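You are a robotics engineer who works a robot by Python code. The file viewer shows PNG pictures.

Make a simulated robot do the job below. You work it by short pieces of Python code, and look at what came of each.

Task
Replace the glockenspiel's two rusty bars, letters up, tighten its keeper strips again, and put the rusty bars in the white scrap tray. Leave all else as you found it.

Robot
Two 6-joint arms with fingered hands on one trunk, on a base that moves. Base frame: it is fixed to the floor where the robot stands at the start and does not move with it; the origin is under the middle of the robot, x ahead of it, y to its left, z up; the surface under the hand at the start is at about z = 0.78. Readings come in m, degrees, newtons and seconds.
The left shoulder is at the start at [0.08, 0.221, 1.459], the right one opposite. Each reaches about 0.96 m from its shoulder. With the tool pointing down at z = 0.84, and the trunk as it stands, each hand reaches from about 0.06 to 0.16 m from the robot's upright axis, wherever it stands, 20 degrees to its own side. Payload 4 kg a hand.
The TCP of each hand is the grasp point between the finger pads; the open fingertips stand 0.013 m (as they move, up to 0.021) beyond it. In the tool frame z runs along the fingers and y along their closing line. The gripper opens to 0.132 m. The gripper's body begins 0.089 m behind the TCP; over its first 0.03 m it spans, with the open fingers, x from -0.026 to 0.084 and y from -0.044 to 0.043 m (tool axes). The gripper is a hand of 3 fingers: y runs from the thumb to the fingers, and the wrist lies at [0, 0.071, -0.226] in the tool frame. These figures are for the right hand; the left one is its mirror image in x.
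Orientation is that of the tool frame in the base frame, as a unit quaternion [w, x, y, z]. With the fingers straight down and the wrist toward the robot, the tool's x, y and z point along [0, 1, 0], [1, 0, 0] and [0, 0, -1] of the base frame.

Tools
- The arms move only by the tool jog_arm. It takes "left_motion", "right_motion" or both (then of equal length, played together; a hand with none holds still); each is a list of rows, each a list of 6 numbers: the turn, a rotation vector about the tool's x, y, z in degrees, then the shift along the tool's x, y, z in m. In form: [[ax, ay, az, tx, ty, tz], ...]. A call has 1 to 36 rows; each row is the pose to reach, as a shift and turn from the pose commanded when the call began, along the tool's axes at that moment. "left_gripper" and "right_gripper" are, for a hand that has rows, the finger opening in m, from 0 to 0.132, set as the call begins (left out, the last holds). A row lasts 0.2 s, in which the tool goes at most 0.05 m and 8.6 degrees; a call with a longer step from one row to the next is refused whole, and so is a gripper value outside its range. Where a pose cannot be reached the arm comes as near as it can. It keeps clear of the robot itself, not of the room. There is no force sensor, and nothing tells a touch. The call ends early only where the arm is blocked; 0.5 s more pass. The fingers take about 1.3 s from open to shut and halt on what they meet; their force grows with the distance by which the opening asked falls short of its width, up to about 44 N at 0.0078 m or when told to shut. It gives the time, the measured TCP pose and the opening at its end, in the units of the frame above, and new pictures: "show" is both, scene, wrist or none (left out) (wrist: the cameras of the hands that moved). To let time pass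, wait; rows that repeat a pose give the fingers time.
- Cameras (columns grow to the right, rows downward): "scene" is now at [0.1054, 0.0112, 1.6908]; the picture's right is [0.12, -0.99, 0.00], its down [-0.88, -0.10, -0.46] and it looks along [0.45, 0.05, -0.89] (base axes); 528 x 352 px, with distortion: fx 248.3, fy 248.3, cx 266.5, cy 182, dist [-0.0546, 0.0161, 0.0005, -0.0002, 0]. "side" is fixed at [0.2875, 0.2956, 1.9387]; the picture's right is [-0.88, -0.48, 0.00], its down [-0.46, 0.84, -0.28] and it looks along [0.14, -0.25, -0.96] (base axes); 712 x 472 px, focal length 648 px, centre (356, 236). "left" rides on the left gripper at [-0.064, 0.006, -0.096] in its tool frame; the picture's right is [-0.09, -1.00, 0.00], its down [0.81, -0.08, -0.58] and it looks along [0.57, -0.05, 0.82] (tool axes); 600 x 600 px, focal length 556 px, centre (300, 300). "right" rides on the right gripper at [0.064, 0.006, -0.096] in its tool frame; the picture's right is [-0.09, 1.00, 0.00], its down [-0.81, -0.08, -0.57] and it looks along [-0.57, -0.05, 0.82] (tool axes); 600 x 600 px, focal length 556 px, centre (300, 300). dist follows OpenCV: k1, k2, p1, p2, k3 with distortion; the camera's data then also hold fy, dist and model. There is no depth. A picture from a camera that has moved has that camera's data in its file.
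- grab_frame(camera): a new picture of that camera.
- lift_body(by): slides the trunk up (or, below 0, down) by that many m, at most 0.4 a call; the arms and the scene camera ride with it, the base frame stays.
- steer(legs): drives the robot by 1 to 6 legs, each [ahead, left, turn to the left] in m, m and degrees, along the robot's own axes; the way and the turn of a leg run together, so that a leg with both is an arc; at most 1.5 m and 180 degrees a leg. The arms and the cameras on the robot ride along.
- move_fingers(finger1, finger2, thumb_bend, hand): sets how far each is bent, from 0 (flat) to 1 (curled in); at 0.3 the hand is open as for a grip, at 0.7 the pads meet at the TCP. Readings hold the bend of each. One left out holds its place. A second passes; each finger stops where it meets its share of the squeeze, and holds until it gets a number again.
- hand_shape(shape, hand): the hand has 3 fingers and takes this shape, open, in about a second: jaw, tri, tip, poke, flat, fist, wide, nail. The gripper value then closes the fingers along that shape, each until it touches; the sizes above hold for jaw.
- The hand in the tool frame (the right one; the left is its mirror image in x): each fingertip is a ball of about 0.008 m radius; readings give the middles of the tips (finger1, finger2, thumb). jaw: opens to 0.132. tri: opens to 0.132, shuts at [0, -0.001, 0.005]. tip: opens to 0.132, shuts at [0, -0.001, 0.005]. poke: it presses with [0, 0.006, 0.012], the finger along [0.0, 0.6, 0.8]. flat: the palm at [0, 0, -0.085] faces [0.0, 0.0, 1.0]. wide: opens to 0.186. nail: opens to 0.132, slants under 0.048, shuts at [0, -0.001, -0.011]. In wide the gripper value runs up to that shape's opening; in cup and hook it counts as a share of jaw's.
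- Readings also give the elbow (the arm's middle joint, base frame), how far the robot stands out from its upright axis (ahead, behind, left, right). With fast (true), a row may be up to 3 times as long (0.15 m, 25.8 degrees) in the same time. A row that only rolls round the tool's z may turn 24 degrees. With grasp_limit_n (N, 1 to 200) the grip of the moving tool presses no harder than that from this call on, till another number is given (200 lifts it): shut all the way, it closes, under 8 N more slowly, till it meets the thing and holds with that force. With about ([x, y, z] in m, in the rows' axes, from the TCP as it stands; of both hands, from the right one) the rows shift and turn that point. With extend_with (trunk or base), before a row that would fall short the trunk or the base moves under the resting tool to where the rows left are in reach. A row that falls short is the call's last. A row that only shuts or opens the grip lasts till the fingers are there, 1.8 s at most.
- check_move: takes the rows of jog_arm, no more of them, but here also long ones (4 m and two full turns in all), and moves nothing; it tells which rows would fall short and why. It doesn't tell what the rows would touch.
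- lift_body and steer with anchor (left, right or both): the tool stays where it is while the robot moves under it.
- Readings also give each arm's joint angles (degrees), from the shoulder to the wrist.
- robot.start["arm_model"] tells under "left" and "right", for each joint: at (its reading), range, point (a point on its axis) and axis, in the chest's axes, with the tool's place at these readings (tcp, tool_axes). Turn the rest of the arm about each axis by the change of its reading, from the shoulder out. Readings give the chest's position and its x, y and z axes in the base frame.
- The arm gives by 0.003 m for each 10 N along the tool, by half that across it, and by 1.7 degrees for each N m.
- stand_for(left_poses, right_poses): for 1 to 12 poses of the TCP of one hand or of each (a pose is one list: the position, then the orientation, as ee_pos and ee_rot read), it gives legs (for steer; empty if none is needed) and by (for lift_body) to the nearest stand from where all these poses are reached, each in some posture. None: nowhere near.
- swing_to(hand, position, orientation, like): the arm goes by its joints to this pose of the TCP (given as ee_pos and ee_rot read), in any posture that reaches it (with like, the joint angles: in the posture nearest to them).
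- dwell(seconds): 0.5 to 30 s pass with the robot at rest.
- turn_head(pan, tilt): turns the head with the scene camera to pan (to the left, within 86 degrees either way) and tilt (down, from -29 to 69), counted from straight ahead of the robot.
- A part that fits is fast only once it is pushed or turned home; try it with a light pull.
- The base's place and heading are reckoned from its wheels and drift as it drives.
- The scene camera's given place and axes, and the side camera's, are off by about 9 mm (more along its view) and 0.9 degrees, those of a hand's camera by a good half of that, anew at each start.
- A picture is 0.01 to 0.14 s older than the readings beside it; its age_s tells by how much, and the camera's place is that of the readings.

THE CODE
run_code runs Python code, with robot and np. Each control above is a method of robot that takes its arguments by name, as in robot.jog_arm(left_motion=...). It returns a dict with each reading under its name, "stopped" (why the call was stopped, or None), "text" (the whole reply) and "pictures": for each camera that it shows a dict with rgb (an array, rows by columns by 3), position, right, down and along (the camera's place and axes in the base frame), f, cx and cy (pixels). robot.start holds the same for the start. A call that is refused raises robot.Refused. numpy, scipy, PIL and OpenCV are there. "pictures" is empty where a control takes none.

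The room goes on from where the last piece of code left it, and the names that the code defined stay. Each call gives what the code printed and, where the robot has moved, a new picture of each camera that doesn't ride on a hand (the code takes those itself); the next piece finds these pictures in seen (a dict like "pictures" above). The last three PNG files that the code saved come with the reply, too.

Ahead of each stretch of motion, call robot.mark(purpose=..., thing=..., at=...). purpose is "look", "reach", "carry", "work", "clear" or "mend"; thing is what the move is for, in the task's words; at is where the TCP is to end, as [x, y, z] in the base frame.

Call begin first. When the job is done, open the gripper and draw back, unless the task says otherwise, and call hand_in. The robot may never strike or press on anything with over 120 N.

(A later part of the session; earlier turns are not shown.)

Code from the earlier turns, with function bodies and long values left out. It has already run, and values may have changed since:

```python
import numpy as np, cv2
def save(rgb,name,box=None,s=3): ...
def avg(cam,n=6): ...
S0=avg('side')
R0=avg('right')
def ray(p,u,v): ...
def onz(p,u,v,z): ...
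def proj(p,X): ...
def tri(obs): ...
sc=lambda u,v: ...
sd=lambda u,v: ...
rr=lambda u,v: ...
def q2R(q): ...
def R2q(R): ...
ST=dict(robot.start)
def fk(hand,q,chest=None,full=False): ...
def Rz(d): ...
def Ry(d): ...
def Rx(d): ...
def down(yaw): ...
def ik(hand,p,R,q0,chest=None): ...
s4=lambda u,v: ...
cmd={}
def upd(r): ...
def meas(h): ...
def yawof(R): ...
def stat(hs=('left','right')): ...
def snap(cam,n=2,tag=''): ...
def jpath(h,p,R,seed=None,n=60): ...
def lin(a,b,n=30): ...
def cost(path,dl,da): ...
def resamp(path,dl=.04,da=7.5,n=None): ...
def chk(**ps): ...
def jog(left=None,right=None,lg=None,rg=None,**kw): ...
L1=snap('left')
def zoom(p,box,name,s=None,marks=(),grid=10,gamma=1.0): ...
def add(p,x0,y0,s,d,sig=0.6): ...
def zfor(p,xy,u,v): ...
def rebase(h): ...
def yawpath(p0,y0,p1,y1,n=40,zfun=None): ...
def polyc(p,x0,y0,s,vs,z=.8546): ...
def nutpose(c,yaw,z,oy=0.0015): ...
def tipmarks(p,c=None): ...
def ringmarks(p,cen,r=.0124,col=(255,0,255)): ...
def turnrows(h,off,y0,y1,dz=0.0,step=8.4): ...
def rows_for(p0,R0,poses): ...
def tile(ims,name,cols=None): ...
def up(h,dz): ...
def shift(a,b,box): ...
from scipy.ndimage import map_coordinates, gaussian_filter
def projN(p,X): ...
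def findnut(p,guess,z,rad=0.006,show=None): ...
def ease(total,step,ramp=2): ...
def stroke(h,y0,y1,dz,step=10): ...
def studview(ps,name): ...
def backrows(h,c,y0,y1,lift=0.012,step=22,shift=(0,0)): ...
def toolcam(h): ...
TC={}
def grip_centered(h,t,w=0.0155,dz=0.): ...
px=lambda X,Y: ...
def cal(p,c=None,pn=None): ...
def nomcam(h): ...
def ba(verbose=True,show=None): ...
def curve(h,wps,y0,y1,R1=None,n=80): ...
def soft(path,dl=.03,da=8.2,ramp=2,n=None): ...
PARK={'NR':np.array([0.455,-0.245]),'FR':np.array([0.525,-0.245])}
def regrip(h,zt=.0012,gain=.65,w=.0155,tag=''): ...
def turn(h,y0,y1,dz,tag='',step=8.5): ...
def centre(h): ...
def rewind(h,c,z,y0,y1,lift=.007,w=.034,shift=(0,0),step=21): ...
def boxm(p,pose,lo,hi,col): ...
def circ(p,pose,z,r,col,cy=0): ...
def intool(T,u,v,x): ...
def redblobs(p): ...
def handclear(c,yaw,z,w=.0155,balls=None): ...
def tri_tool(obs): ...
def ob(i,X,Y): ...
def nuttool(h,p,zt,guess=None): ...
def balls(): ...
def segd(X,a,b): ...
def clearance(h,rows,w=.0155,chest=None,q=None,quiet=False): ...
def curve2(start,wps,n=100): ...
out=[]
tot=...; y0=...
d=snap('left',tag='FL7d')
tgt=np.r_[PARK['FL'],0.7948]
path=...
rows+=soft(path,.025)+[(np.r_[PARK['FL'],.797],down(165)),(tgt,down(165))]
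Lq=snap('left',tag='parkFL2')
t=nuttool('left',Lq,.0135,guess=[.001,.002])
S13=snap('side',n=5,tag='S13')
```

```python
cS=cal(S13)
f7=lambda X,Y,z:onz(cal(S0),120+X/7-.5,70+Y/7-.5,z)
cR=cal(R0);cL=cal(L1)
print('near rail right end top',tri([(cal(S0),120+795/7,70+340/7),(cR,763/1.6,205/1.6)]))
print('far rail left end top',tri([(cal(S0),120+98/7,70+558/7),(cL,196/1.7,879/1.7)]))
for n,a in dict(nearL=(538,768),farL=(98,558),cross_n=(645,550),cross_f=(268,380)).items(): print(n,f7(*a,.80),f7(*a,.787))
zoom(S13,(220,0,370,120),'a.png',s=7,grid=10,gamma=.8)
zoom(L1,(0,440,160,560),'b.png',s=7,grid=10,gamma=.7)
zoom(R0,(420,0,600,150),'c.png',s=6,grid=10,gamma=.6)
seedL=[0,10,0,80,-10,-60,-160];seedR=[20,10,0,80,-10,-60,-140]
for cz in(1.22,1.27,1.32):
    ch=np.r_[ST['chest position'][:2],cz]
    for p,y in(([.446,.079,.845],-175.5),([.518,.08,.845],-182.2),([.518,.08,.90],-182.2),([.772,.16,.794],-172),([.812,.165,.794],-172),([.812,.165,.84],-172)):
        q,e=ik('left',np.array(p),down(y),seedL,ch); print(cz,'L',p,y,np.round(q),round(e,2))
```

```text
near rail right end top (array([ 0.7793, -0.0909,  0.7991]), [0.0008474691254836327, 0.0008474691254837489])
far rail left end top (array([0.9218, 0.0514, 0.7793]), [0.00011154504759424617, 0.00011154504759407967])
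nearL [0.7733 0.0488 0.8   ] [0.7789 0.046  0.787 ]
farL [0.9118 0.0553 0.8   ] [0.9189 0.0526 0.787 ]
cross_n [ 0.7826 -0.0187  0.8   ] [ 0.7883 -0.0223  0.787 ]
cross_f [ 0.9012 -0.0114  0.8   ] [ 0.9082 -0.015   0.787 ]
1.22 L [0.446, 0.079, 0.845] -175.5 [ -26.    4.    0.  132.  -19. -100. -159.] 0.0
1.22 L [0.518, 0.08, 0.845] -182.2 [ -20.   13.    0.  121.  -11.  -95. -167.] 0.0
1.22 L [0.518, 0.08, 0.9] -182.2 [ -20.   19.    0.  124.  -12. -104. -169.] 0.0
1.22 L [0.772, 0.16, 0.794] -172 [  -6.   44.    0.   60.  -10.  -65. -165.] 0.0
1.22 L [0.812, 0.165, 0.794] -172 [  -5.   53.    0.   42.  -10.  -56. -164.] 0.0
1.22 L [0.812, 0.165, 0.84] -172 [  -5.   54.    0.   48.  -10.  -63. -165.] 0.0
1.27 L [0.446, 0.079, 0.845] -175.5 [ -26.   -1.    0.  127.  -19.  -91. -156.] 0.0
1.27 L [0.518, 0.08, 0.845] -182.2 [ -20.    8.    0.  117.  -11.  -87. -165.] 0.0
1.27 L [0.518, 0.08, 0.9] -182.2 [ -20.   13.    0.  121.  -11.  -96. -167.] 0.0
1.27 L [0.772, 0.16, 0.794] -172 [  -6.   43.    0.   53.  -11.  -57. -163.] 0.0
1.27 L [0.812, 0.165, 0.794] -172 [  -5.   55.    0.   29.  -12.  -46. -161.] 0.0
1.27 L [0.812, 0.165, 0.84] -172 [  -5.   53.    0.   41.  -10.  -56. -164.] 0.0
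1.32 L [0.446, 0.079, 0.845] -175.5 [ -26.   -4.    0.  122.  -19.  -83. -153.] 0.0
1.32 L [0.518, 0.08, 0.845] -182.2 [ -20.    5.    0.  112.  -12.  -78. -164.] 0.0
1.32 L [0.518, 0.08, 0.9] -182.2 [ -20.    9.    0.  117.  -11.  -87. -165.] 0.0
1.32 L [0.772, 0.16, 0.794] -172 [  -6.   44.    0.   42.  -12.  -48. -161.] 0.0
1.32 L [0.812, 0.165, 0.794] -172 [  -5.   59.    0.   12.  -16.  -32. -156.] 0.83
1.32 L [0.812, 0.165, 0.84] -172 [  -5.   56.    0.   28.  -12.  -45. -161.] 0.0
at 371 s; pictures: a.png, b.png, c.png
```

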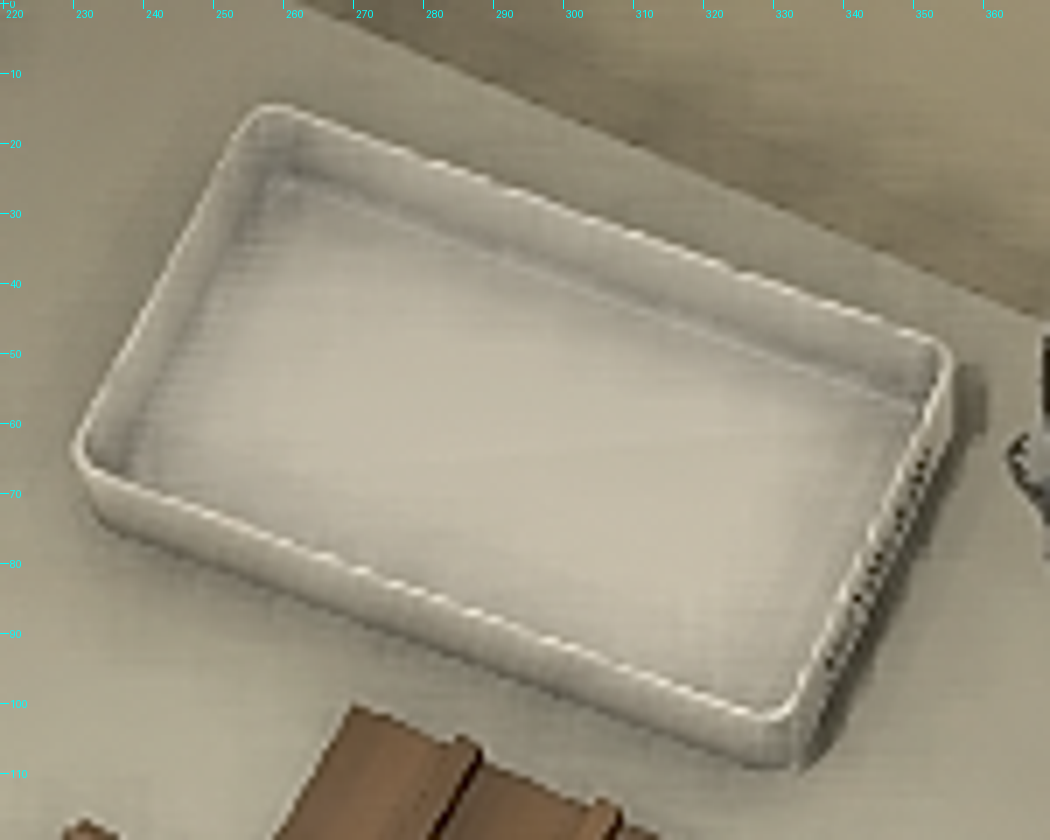

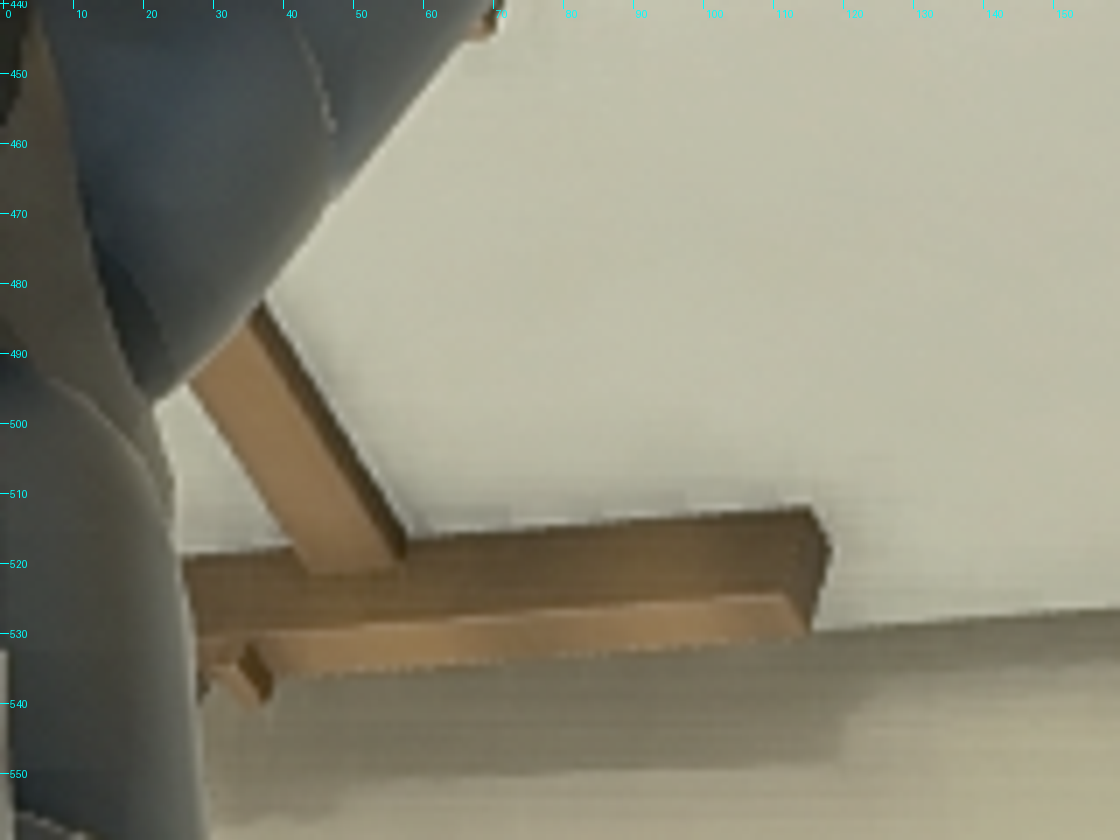

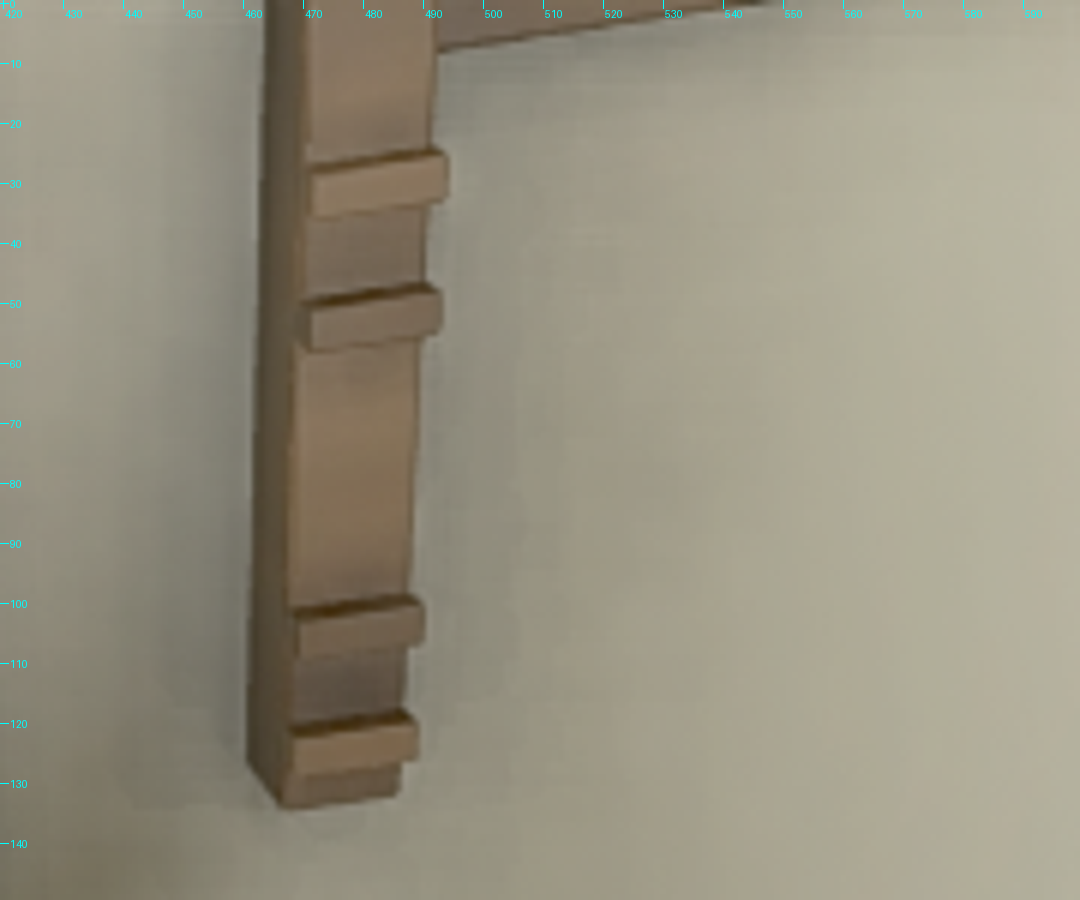

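```python
robot.mark(purpose='reach',thing='far keeper strip',at=[0.518,0.08,0.845])
path=curve2([*cmd['left'][0],165],[[0.52,0.429,0.84,165],[0.565,0.42,0.875,163],[0.592,0.355,0.892,158],[0.57,0.27,0.895,140],[0.52,0.17,0.89,105],[0.495,0.09,0.885,70]])
rows=soft(path,.035); top=rows[-1][0]
rows2=[(top,down(70-252*s)) for s in ease(252,21,2)]
print(len(rows),len(rows2)); qs=clearance('left',rows+rows2,w=.031,quiet=True); print(np.round(qs[-1]))
r=chk(left=rows+rows2)
if 'every' in r['text'] and len(rows+rows2)<=36:
    jog(left=rows+rows2); stat()
    L3=snap('left',n=3,tag='L3'); zoom(L3,(0,0,600,600),'a.png',s=2,grid=50,gamma=.8); print(balls())
```

```text
18 14
worst mm 20.0 ('block', 1) ik err 0.0
[ -20.   -0.    0.   81.  -17.  -44. -154.]
every row is in reach
left fingertips at the last pose, as now bent (base frame): [[0.47, 0.104, 0.879], [0.469, 0.08, 0.879], [0.517, 0.09, 0.88]]
left p [0.4932 0.0907 0.8839] yaw 177.9 z [ 0.003   0.0084 -1.    ] w 0.0302 bend [0.61, 0.61, 0.61] q [-21.0, -0.9, 0.0, 81.9, -18.4, -43.9, -152.2]
    meas-cmd mm [-1.8  0.7 -1.1] deg [ 0.5 -0.2 -0.1]
right p [ 0.5235 -0.2451  0.865 ] yaw 160.2 z [ 0.0033  0.0023 -1.    ] w 0.0342 bend [0.6, 0.6, 0.6] q [0.0, 2.0, 0.0, 75.4, -19.5, -40.6, -149.5]
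    meas-cmd mm [-1.5 -0.1  0.5] deg [ 0.1 -0.2  0.2]
t 377.7 chest [0.0028, 0.0007, 1.5766] base [0.0001, -0.0014, -0.0]
[(207.9, 396.6), (234.4, 411.7)]
at 378 s; pictures: scene, side, a.png
```

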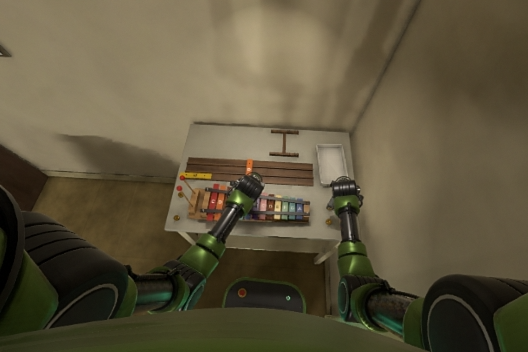

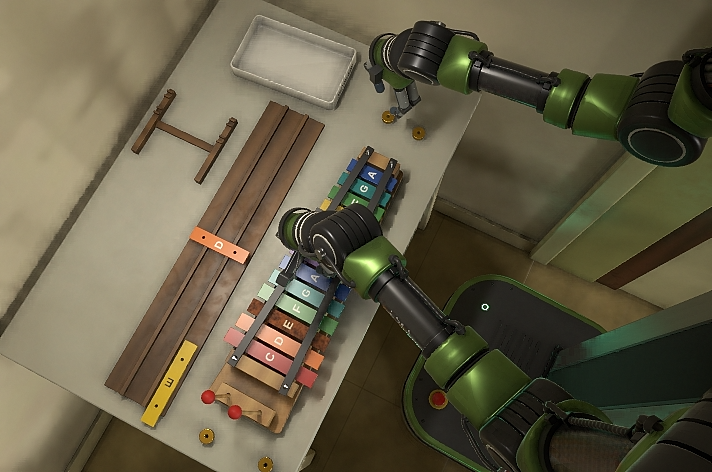

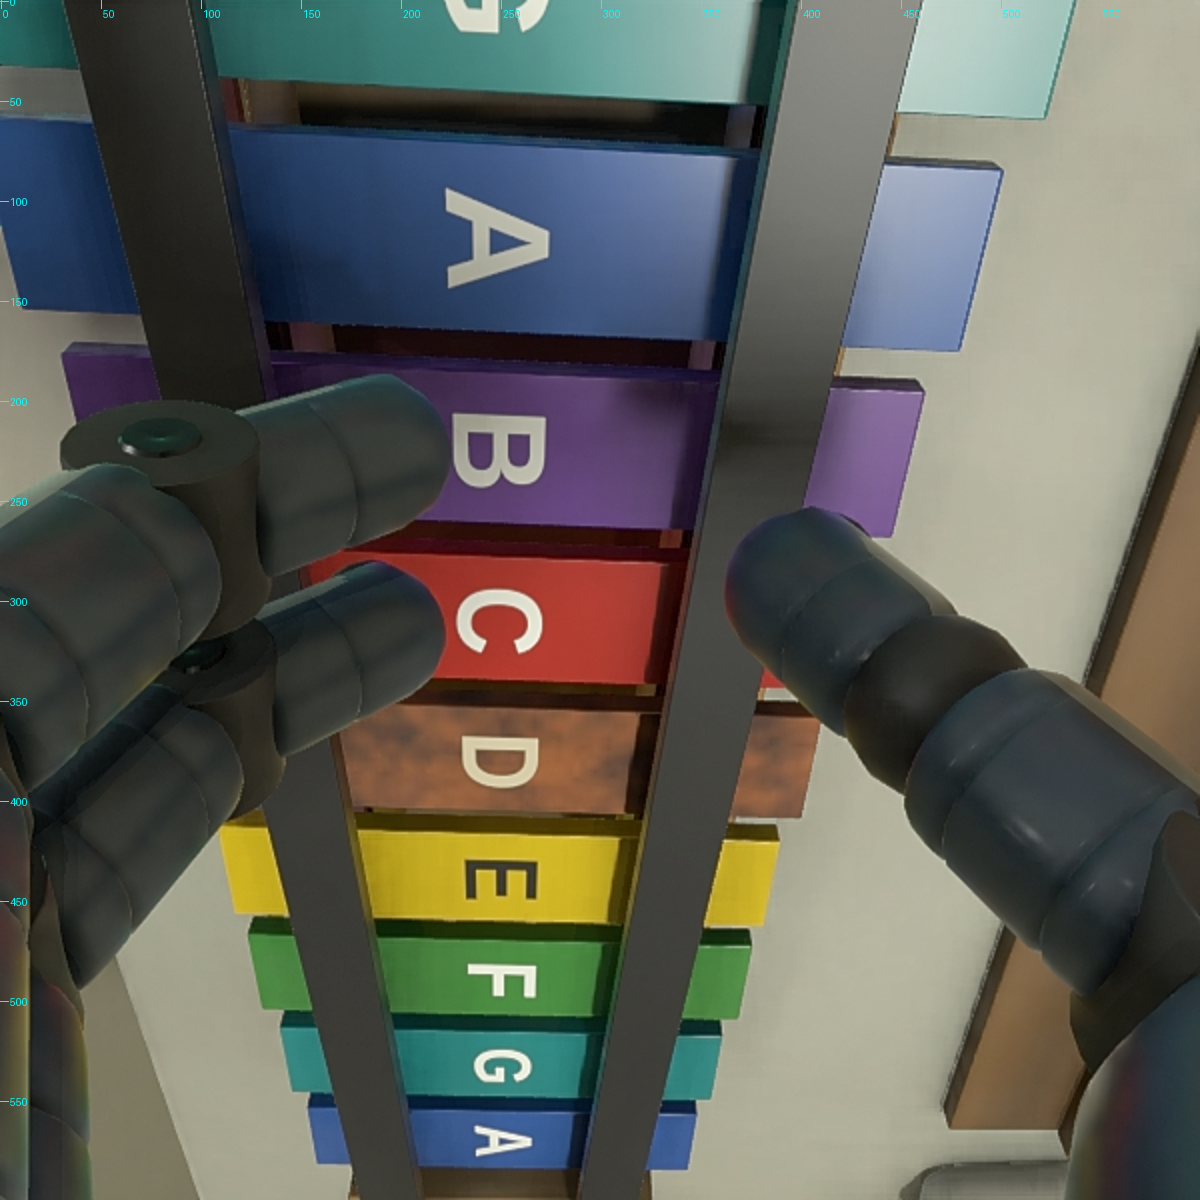

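```python
off0={h:meas(h)[0]-cmd[h][0] for h in cmd}
r=upd(robot.lift_body(by=-0.32,anchor='both')); stat(); print(ST['trunk travel left (down, up)'],ST['left_elbow'],ST['right_elbow'])
L4=snap('left',n=3,tag='L4'); zoom(L4,(0,0,600,600),'a.png',s=2,grid=50,gamma=.8); print(balls())
```

```text
left p [0.4939 0.0913 0.8839] yaw 178.1 z [ 0.003   0.0084 -1.    ] w 0.0302 bend [0.61, 0.61, 0.61] q [-21.0, 9.1, 0.0, 126.5, -12.7, -96.8, -167.2]
    meas-cmd mm [-1.1  1.3 -1.1] deg [ 0.5 -0.2  0.1]
right p [ 0.524  -0.2451  0.8654] yaw 160.2 z [ 0.0005  0.0028 -1.    ] w 0.0342 bend [0.6, 0.6, 0.6] q [0.0, 9.0, 0.0, 122.8, -12.6, -93.2, -165.3]
    meas-cmd mm [-1.  -0.1  0.9] deg [ 0.2 -0.   0.2]
t 383.1 chest [0.0024, -0.0012, 1.2578] base [0.0001, -0.0014, -0.0]
[-0.509, 0.331] [0.1689, 0.1849, 0.8944] [0.1767, -0.2195, 0.889]
[(207.9, 396.6), (234.4, 411.7)]
at 383 s; pictures: scene, side, a.png
```

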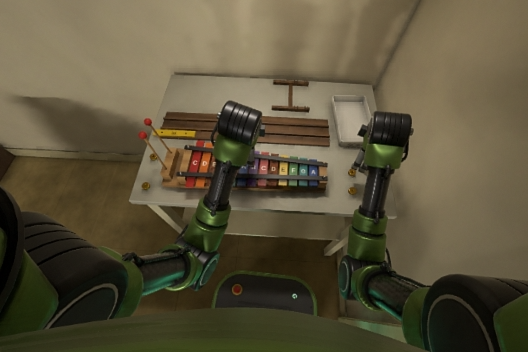

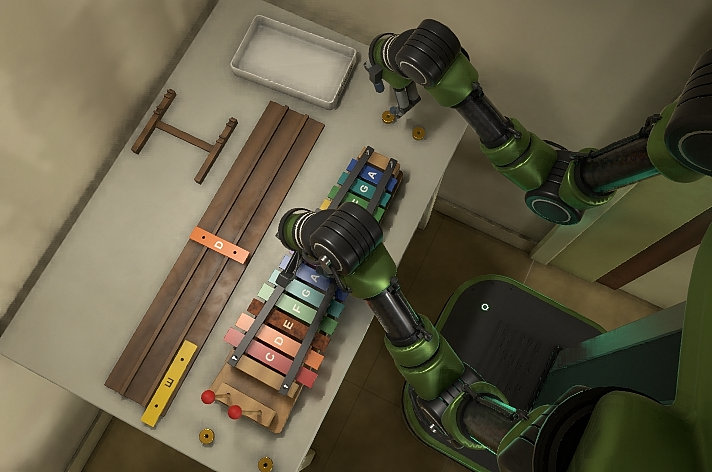

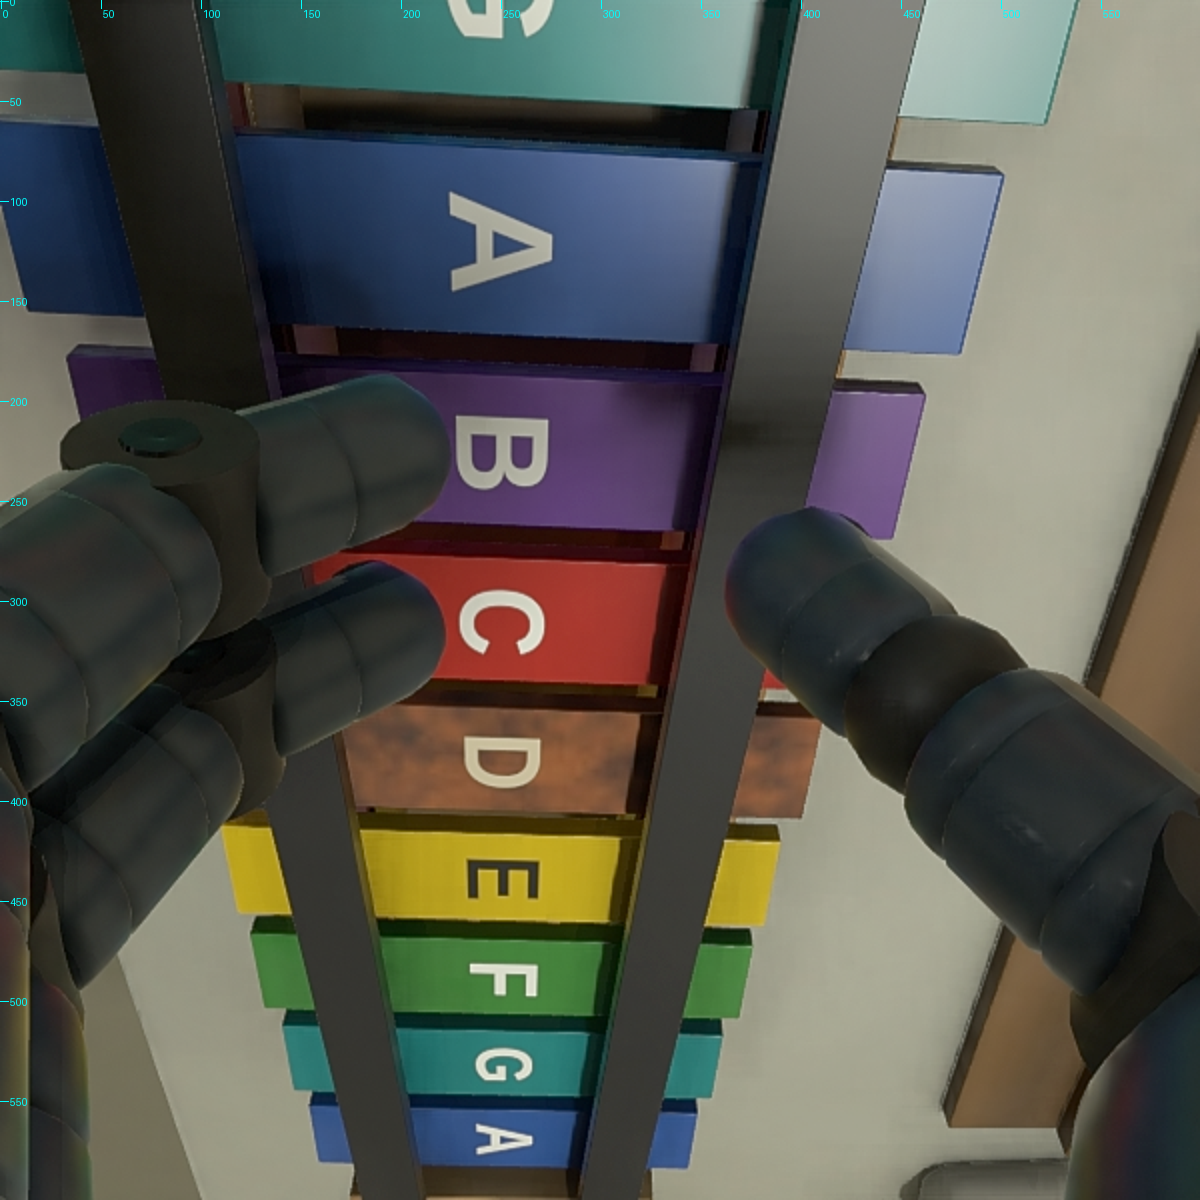

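```python
def edge(p,a,b,half=3.0,n=30,pol=0):
    """subpixel edge points between pixels a and b; returns fitted end points and rms"""
    I=gaussian_filter(p['rgb'].astype(float),(.5,.5,0)); a=np.array(a,float);b=np.array(b,float); d=(b-a)/np.linalg.norm(b-a); nn=np.array([-d[1],d[0]])
    ts=np.arange(-half,half+.01,.1); S=np.linspace(0,1,n); off=[];W=[]
    for s in S:
        prof=0
        for k in(-1,0,1):
            X=a+(b-a)*s+d*k+ts[:,None]*nn; prof=prof+np.stack([map_coordinates(I[...,c],X.T[::-1],order=1,mode='nearest') for c in range(3)],1)
        g=prof[10:]-prof[:-10]; m=np.linalg.norm(g,axis=1) if pol==0 else np.maximum(0,pol*g.sum(1))
        i=m.argmax(); w=np.clip(m-.6*m[i],0,None)*(np.abs(np.arange(len(m))-i)<12); off.append((w*ts[5:-5]).sum()/(w.sum()+1e-9)); W.append(m[i])
    off=np.array(off); ok=np.ones(n,bool)
    for it in range(4):
        c=np.polyfit(S[ok],off[ok],1); e=off-np.polyval(c,S); ok=np.abs(e)<max(.3,2*np.median(np.abs(e))*1.5)
    return a+nn*c[1],b+nn*(c[0]+c[1]),float(e[ok].std()),int(ok.sum())
T=TC['left']; zt=.884-.843
for nm,segs in dict(far=[((455,30),(425,160)),((358,440),(330,575))],farin=[((394,20),(362,200)),((338,345),(300,580))],near=[((41,20),(75,175)),((140,430),(178,580))],nearin=[((100,20),(128,175)),((176,410),(204,580))]).items():
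    out=[]
    for a,b in segs:
        A,B,rms,k=edge(L4,a,b,4); out+=[onz(T,*A,zt),onz(T,*B,zt)]; print(nm,A,B,round(rms,2),k)
    out=np.array(out); c=np.polyfit(out[:,0],out[:,1],1); print('   y0 mm',round(c[1]*1000,2),'deg',round(np.degrees(c[0]),2),np.round((out[:,1]-np.polyval(c,out[:,0]))*1000,2))
print('B letter',onz(T,251,226,.884-.8315))
```

```text
far [455.5634  30.13  ] [424.4667 159.8769] 0.06 24
far [356.6572 439.7215] [326.157  574.2029] 0.29 29
   y0 mm -32.57 deg -0.26 [-0.1  -0.06  0.38 -0.22]
farin [396.906   20.5166] [363.8033 200.3206] 0.06 29
farin [336.4613 344.7512] [295.8902 579.3354] 0.54 29
   y0 mm -18.85 deg -0.31 [-0.21 -0.04  0.4  -0.15]
near [38.9791 20.4433] [ 76.506  174.6696] 0.2 28
near [139.0746 430.2344] [175.8708 580.5394] 0.06 26
   y0 mm 56.91 deg -6.08 [-0.02  0.02  0.01 -0.01]
nearin [99.7516 20.0449] [130.2497 174.5936] 0.3 30
nearin [179.3218 409.4529] [205.8125 579.7015] 0.71 29
   y0 mm 42.54 deg -6.25 [ 0.5   0.22 -1.43  0.71]
B letter [0.0125 0.0115 0.0525]
at 383 s; pictures: none, as the robot has not moved
```

```python
p,R=cmd['left']
STR={'F':((p+R@np.array([.0115,-.0257-.00006,0]))[:2],-181.72),'N':((p+R@np.array([.0195,.0497-.0021,0]))[:2],-175.85)}; print(STR)
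c,y=STR['F']; g=(np.r_[c,.8455],down(y))
robot.mark(purpose='reach',thing='far keeper strip',at=[float(x) for x in g[0]])
path=curve2([*p,-182],[[*(c+[-.003,.001]),.872,y],[*c,.856,y],[*c,.8455,y]])
jog(left=soft(path,.015,ramp=1)+[g],lg=.027); stat(['left'])
La=snap('left',tag='SFa')
jog(left=[g]*4,lg=.008); stat(['left']); print(ST['left_fingertips'])
Lb=snap('left',tag='SFb')
tile([zoom(q,(100,0,500,600),None,s=2,grid=50,gamma=.7) for q in(La,Lb)],'a.png')
```

```text
{'F': (array([0.5203, 0.0776]), -181.72), 'N': (array([0.4467, 0.0722]), -175.85)}
left p [0.5175 0.0782 0.8459] yaw 178.1 z [ 0.0058  0.0056 -1.    ] w 0.0265 bend [0.62, 0.62, 0.62] q [-21.2, 9.3, 0.0, 118.4, -12.7, -89.1, -165.2]
    meas-cmd mm [-2.8  0.6  0.4] deg [ 0.3 -0.3 -0.2]
t 384.7 chest [0.0016, -0.0002, 1.2581] base [0.0001, -0.0014, -0.0]
left p [0.5187 0.0791 0.8448] yaw 178.1 z [ 0.003   0.0084 -1.    ] w 0.0179 bend [0.68, 0.68, 0.65] q [-21.2, 9.1, 0.0, 118.3, -12.7, -88.9, -165.1]
    meas-cmd mm [-1.6  1.5 -0.7] deg [ 0.5 -0.2 -0.2]
t 386.0 chest [0.0018, -0.0003, 1.2579] base [0.0001, -0.0014, -0.0]
[[-0.0116, 0.012, 0.0043], [0.0126, 0.0123, 0.004], [0.0004, -0.0131, 0.0011]]
at 386 s; pictures: scene, side, a.png
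```

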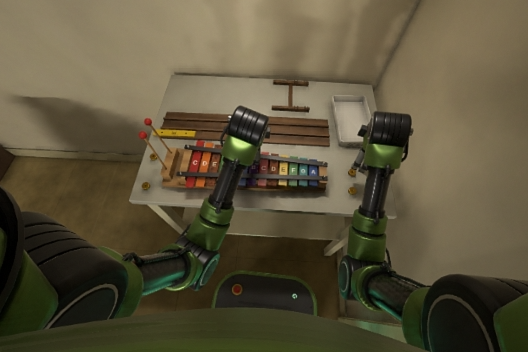

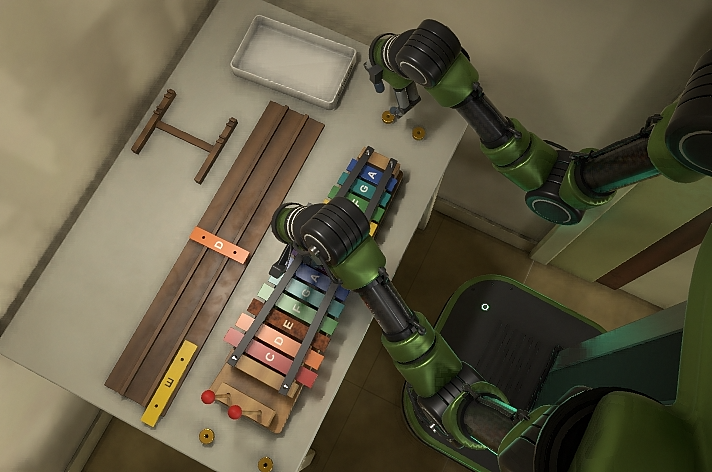

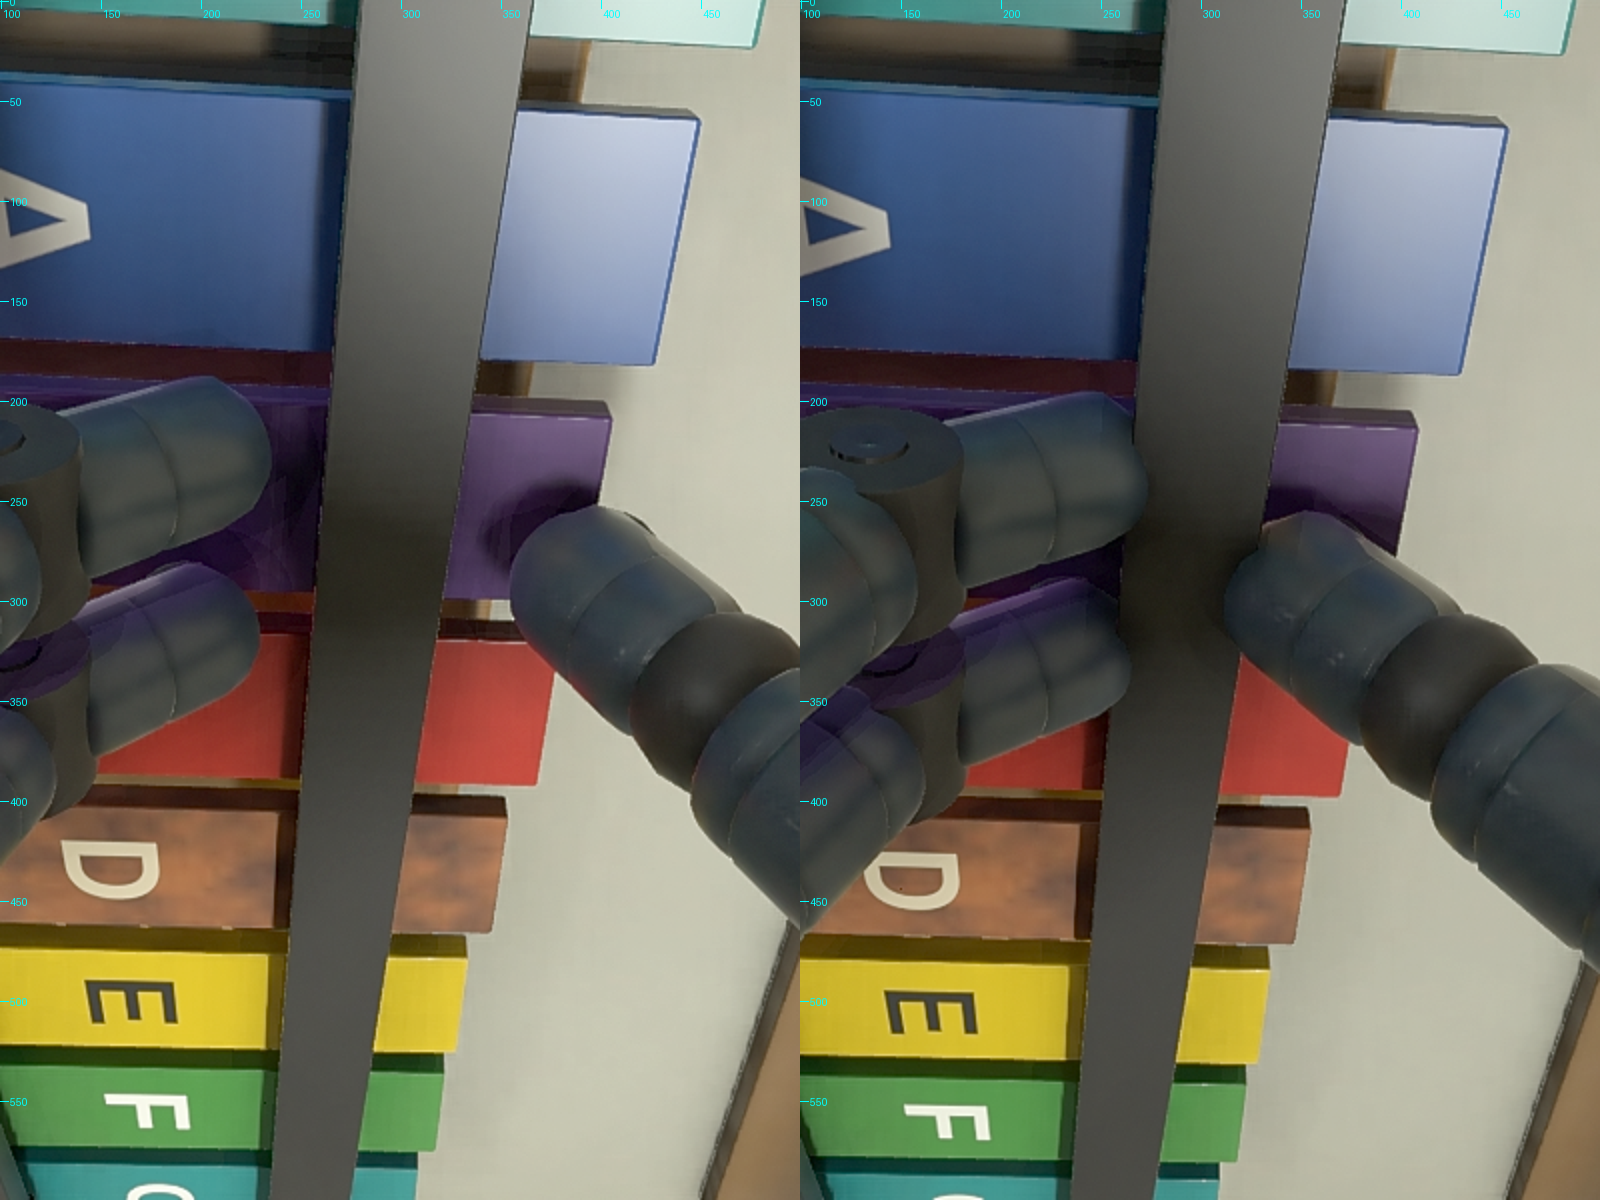

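```python
robot.mark(purpose='carry',thing='far keeper strip',at=[0.777,0.185,0.7945])
jog(left=[up('left',z) for z in(.002,.005,.009,.013,.017,.021,.026,.03)]); stat(['left']); print(ST['left_fingertips'])
Lc=snap('left',tag='SFc'); Sc=snap('side',n=3); Cc=snap('scene',n=3)
zoom(Lc,(0,0,600,600),'a.png',s=2,grid=50,gamma=.7)
zoom(Cc,(130,110,360,210),'b.png',s=6,grid=20)
tile([zoom(Sc,b,None,s=9,grid=10) for b in((340,125,410,195),(205,320,275,390))],'c.png')
```

```text
left p [0.518  0.0788 0.8729] yaw 178.1 z [ 0.003   0.0084 -1.    ] w 0.0165 bend [0.68, 0.68, 0.65] q [-21.4, 11.6, 0.0, 120.9, -12.9, -93.8, -166.2]
    meas-cmd mm [-2.3  1.2 -2.6] deg [ 0.5 -0.2 -0.2]
t 388.2 chest [0.0031, -0.0009, 1.2574] base [0.0001, -0.0014, -0.0]
[[-0.0116, 0.012, 0.0043], [0.0126, 0.0123, 0.004], [0.0004, -0.0131, 0.0011]]
at 388 s; pictures: scene, side, a.png, b.png, c.png
```

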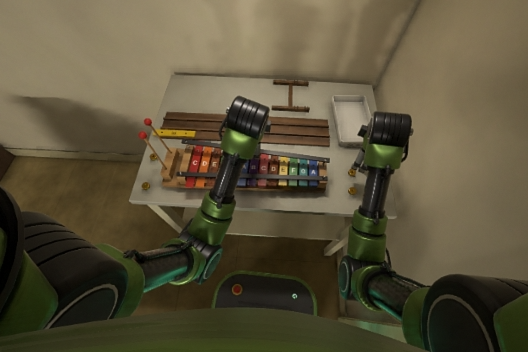

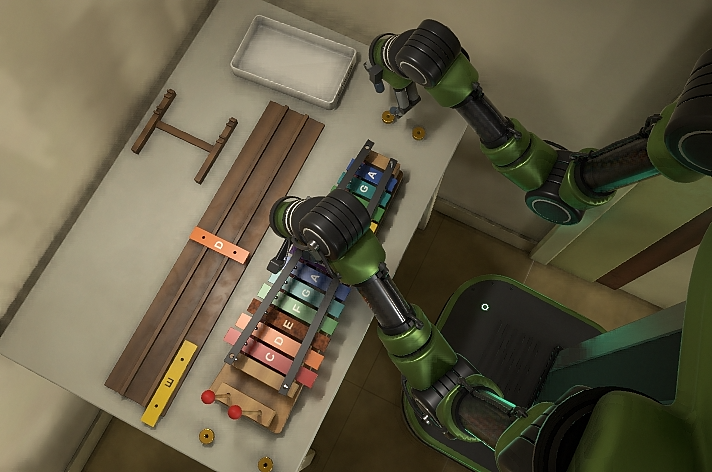

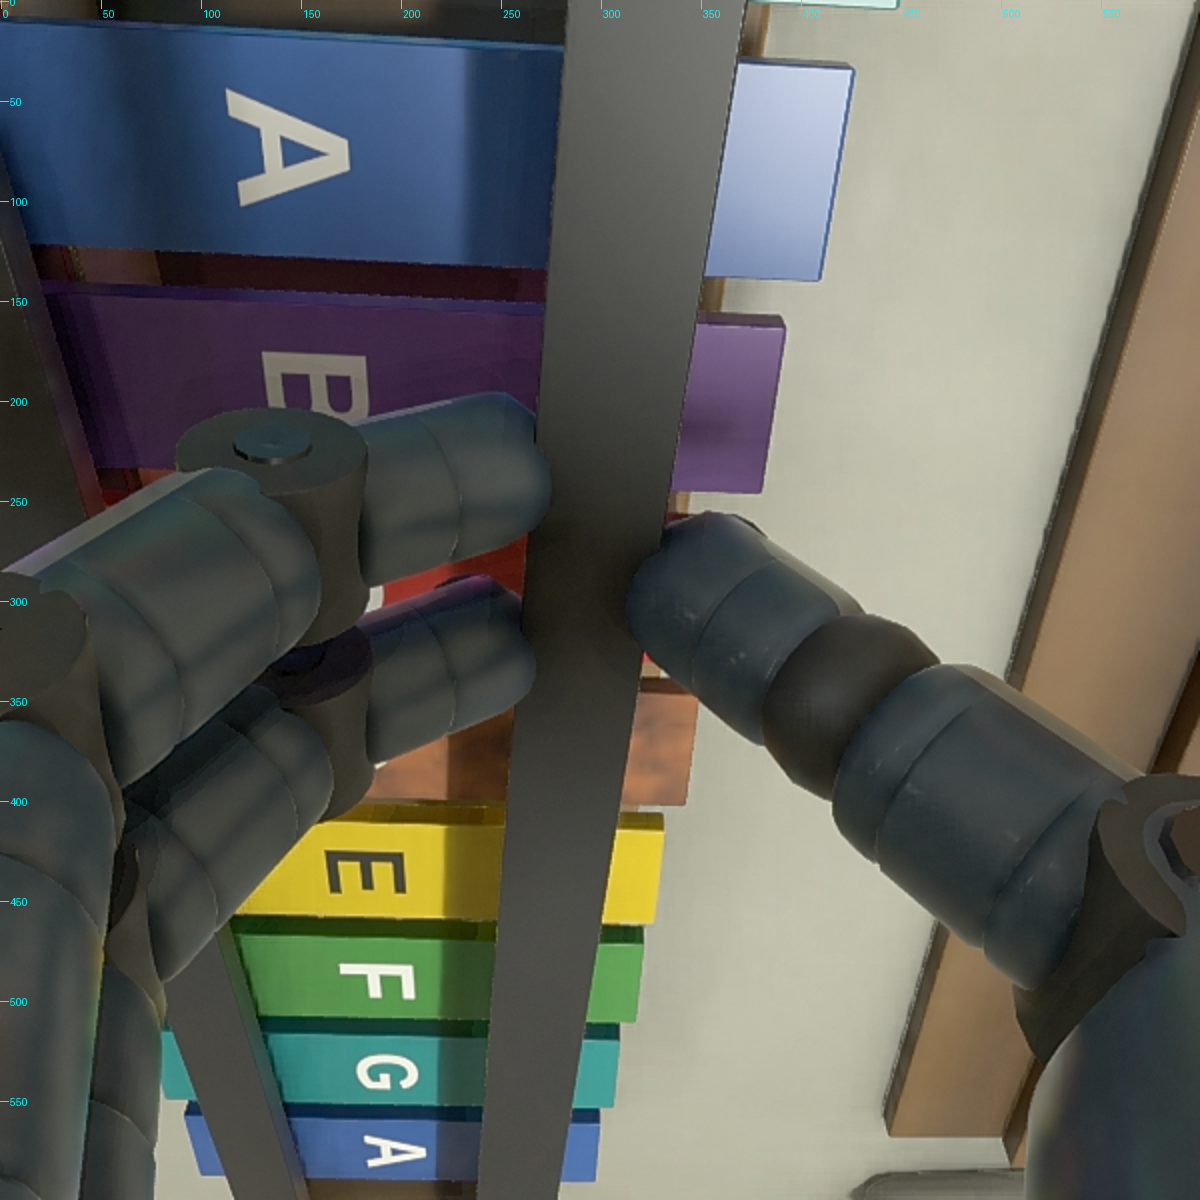

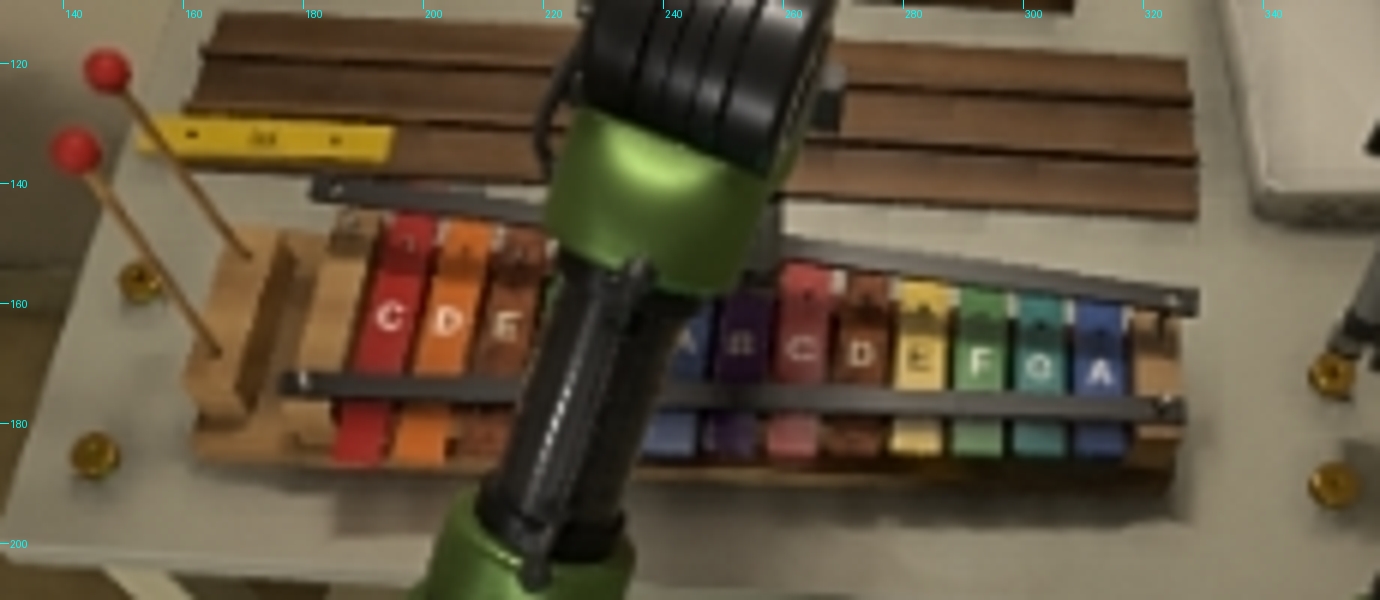

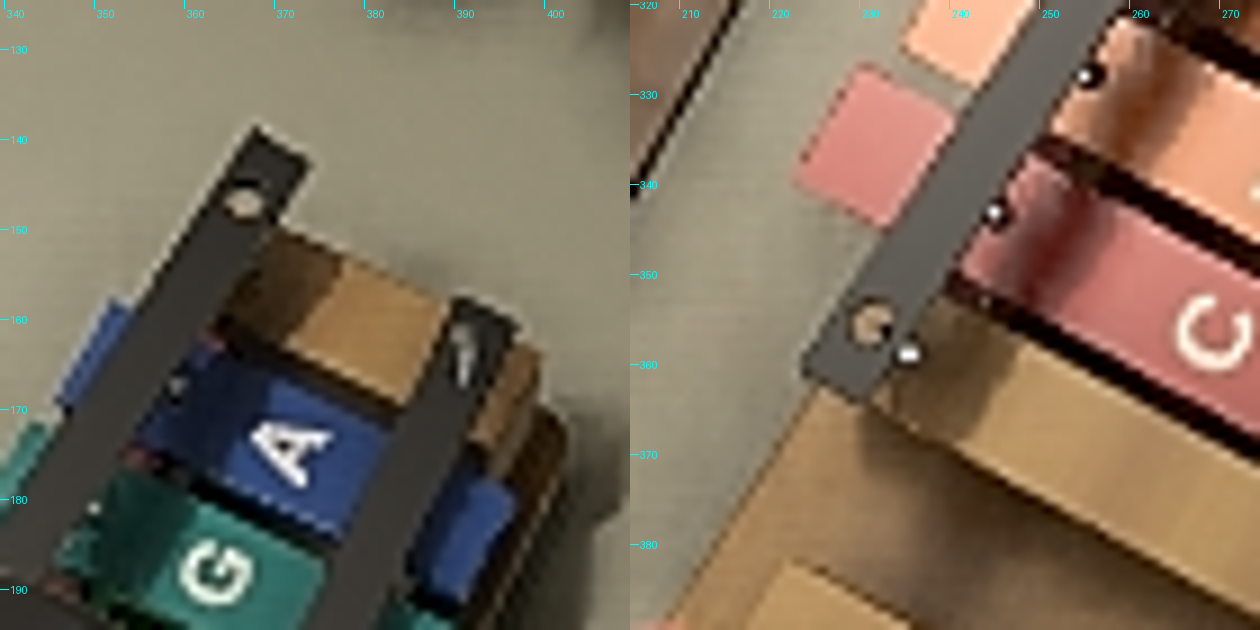

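```python
SP={'F':np.array([0.779,0.185]),'N':np.array([0.819,0.192])}
p=cmd['left'][0]
path=curve2([*p,-181.72],[[0.58,0.082,0.878,-181],[0.70,0.135,0.868,-175],[0.772,0.181,0.838,-170.5],[*SP['F'],0.812,-170]])
rows=soft(path,.025,ramp=2); print(len(rows)); r=chk(left=rows+[(np.r_[SP['F'],.795],down(-170))])
if 'every' in r['text']:
    jog(left=rows); stat(['left'])
    La=snap('left',tag='SFd'); Sa=snap('side',n=3)
    zoom(La,(0,0,600,600),'a.png',s=2,grid=50,gamma=.7); zoom(Sa,(0,60,300,400),'b.png',s=3.5,grid=20)
```

```text
15
every row is in reach
left fingertips at the last pose, as now bent (base frame): [[0.763, 0.195, 0.792], [0.768, 0.172, 0.791], [0.79, 0.188, 0.795]]
left p [0.7767 0.1849 0.8135] yaw -170.0 z [ 0.0047  0.0118 -0.9999] w 0.0166 bend [0.68, 0.68, 0.65] q [-4.6, 42.7, 0.0, 59.2, -11.0, -62.8, -164.1]
    meas-cmd mm [-2.3 -0.1  1.5] deg [ 0.7 -0.3 -0. ]
t 391.7 chest [0.0042, 0.0007, 1.2567] base [0.0001, -0.0014, -0.0]
at 392 s; pictures: scene, side, a.png, b.png
```

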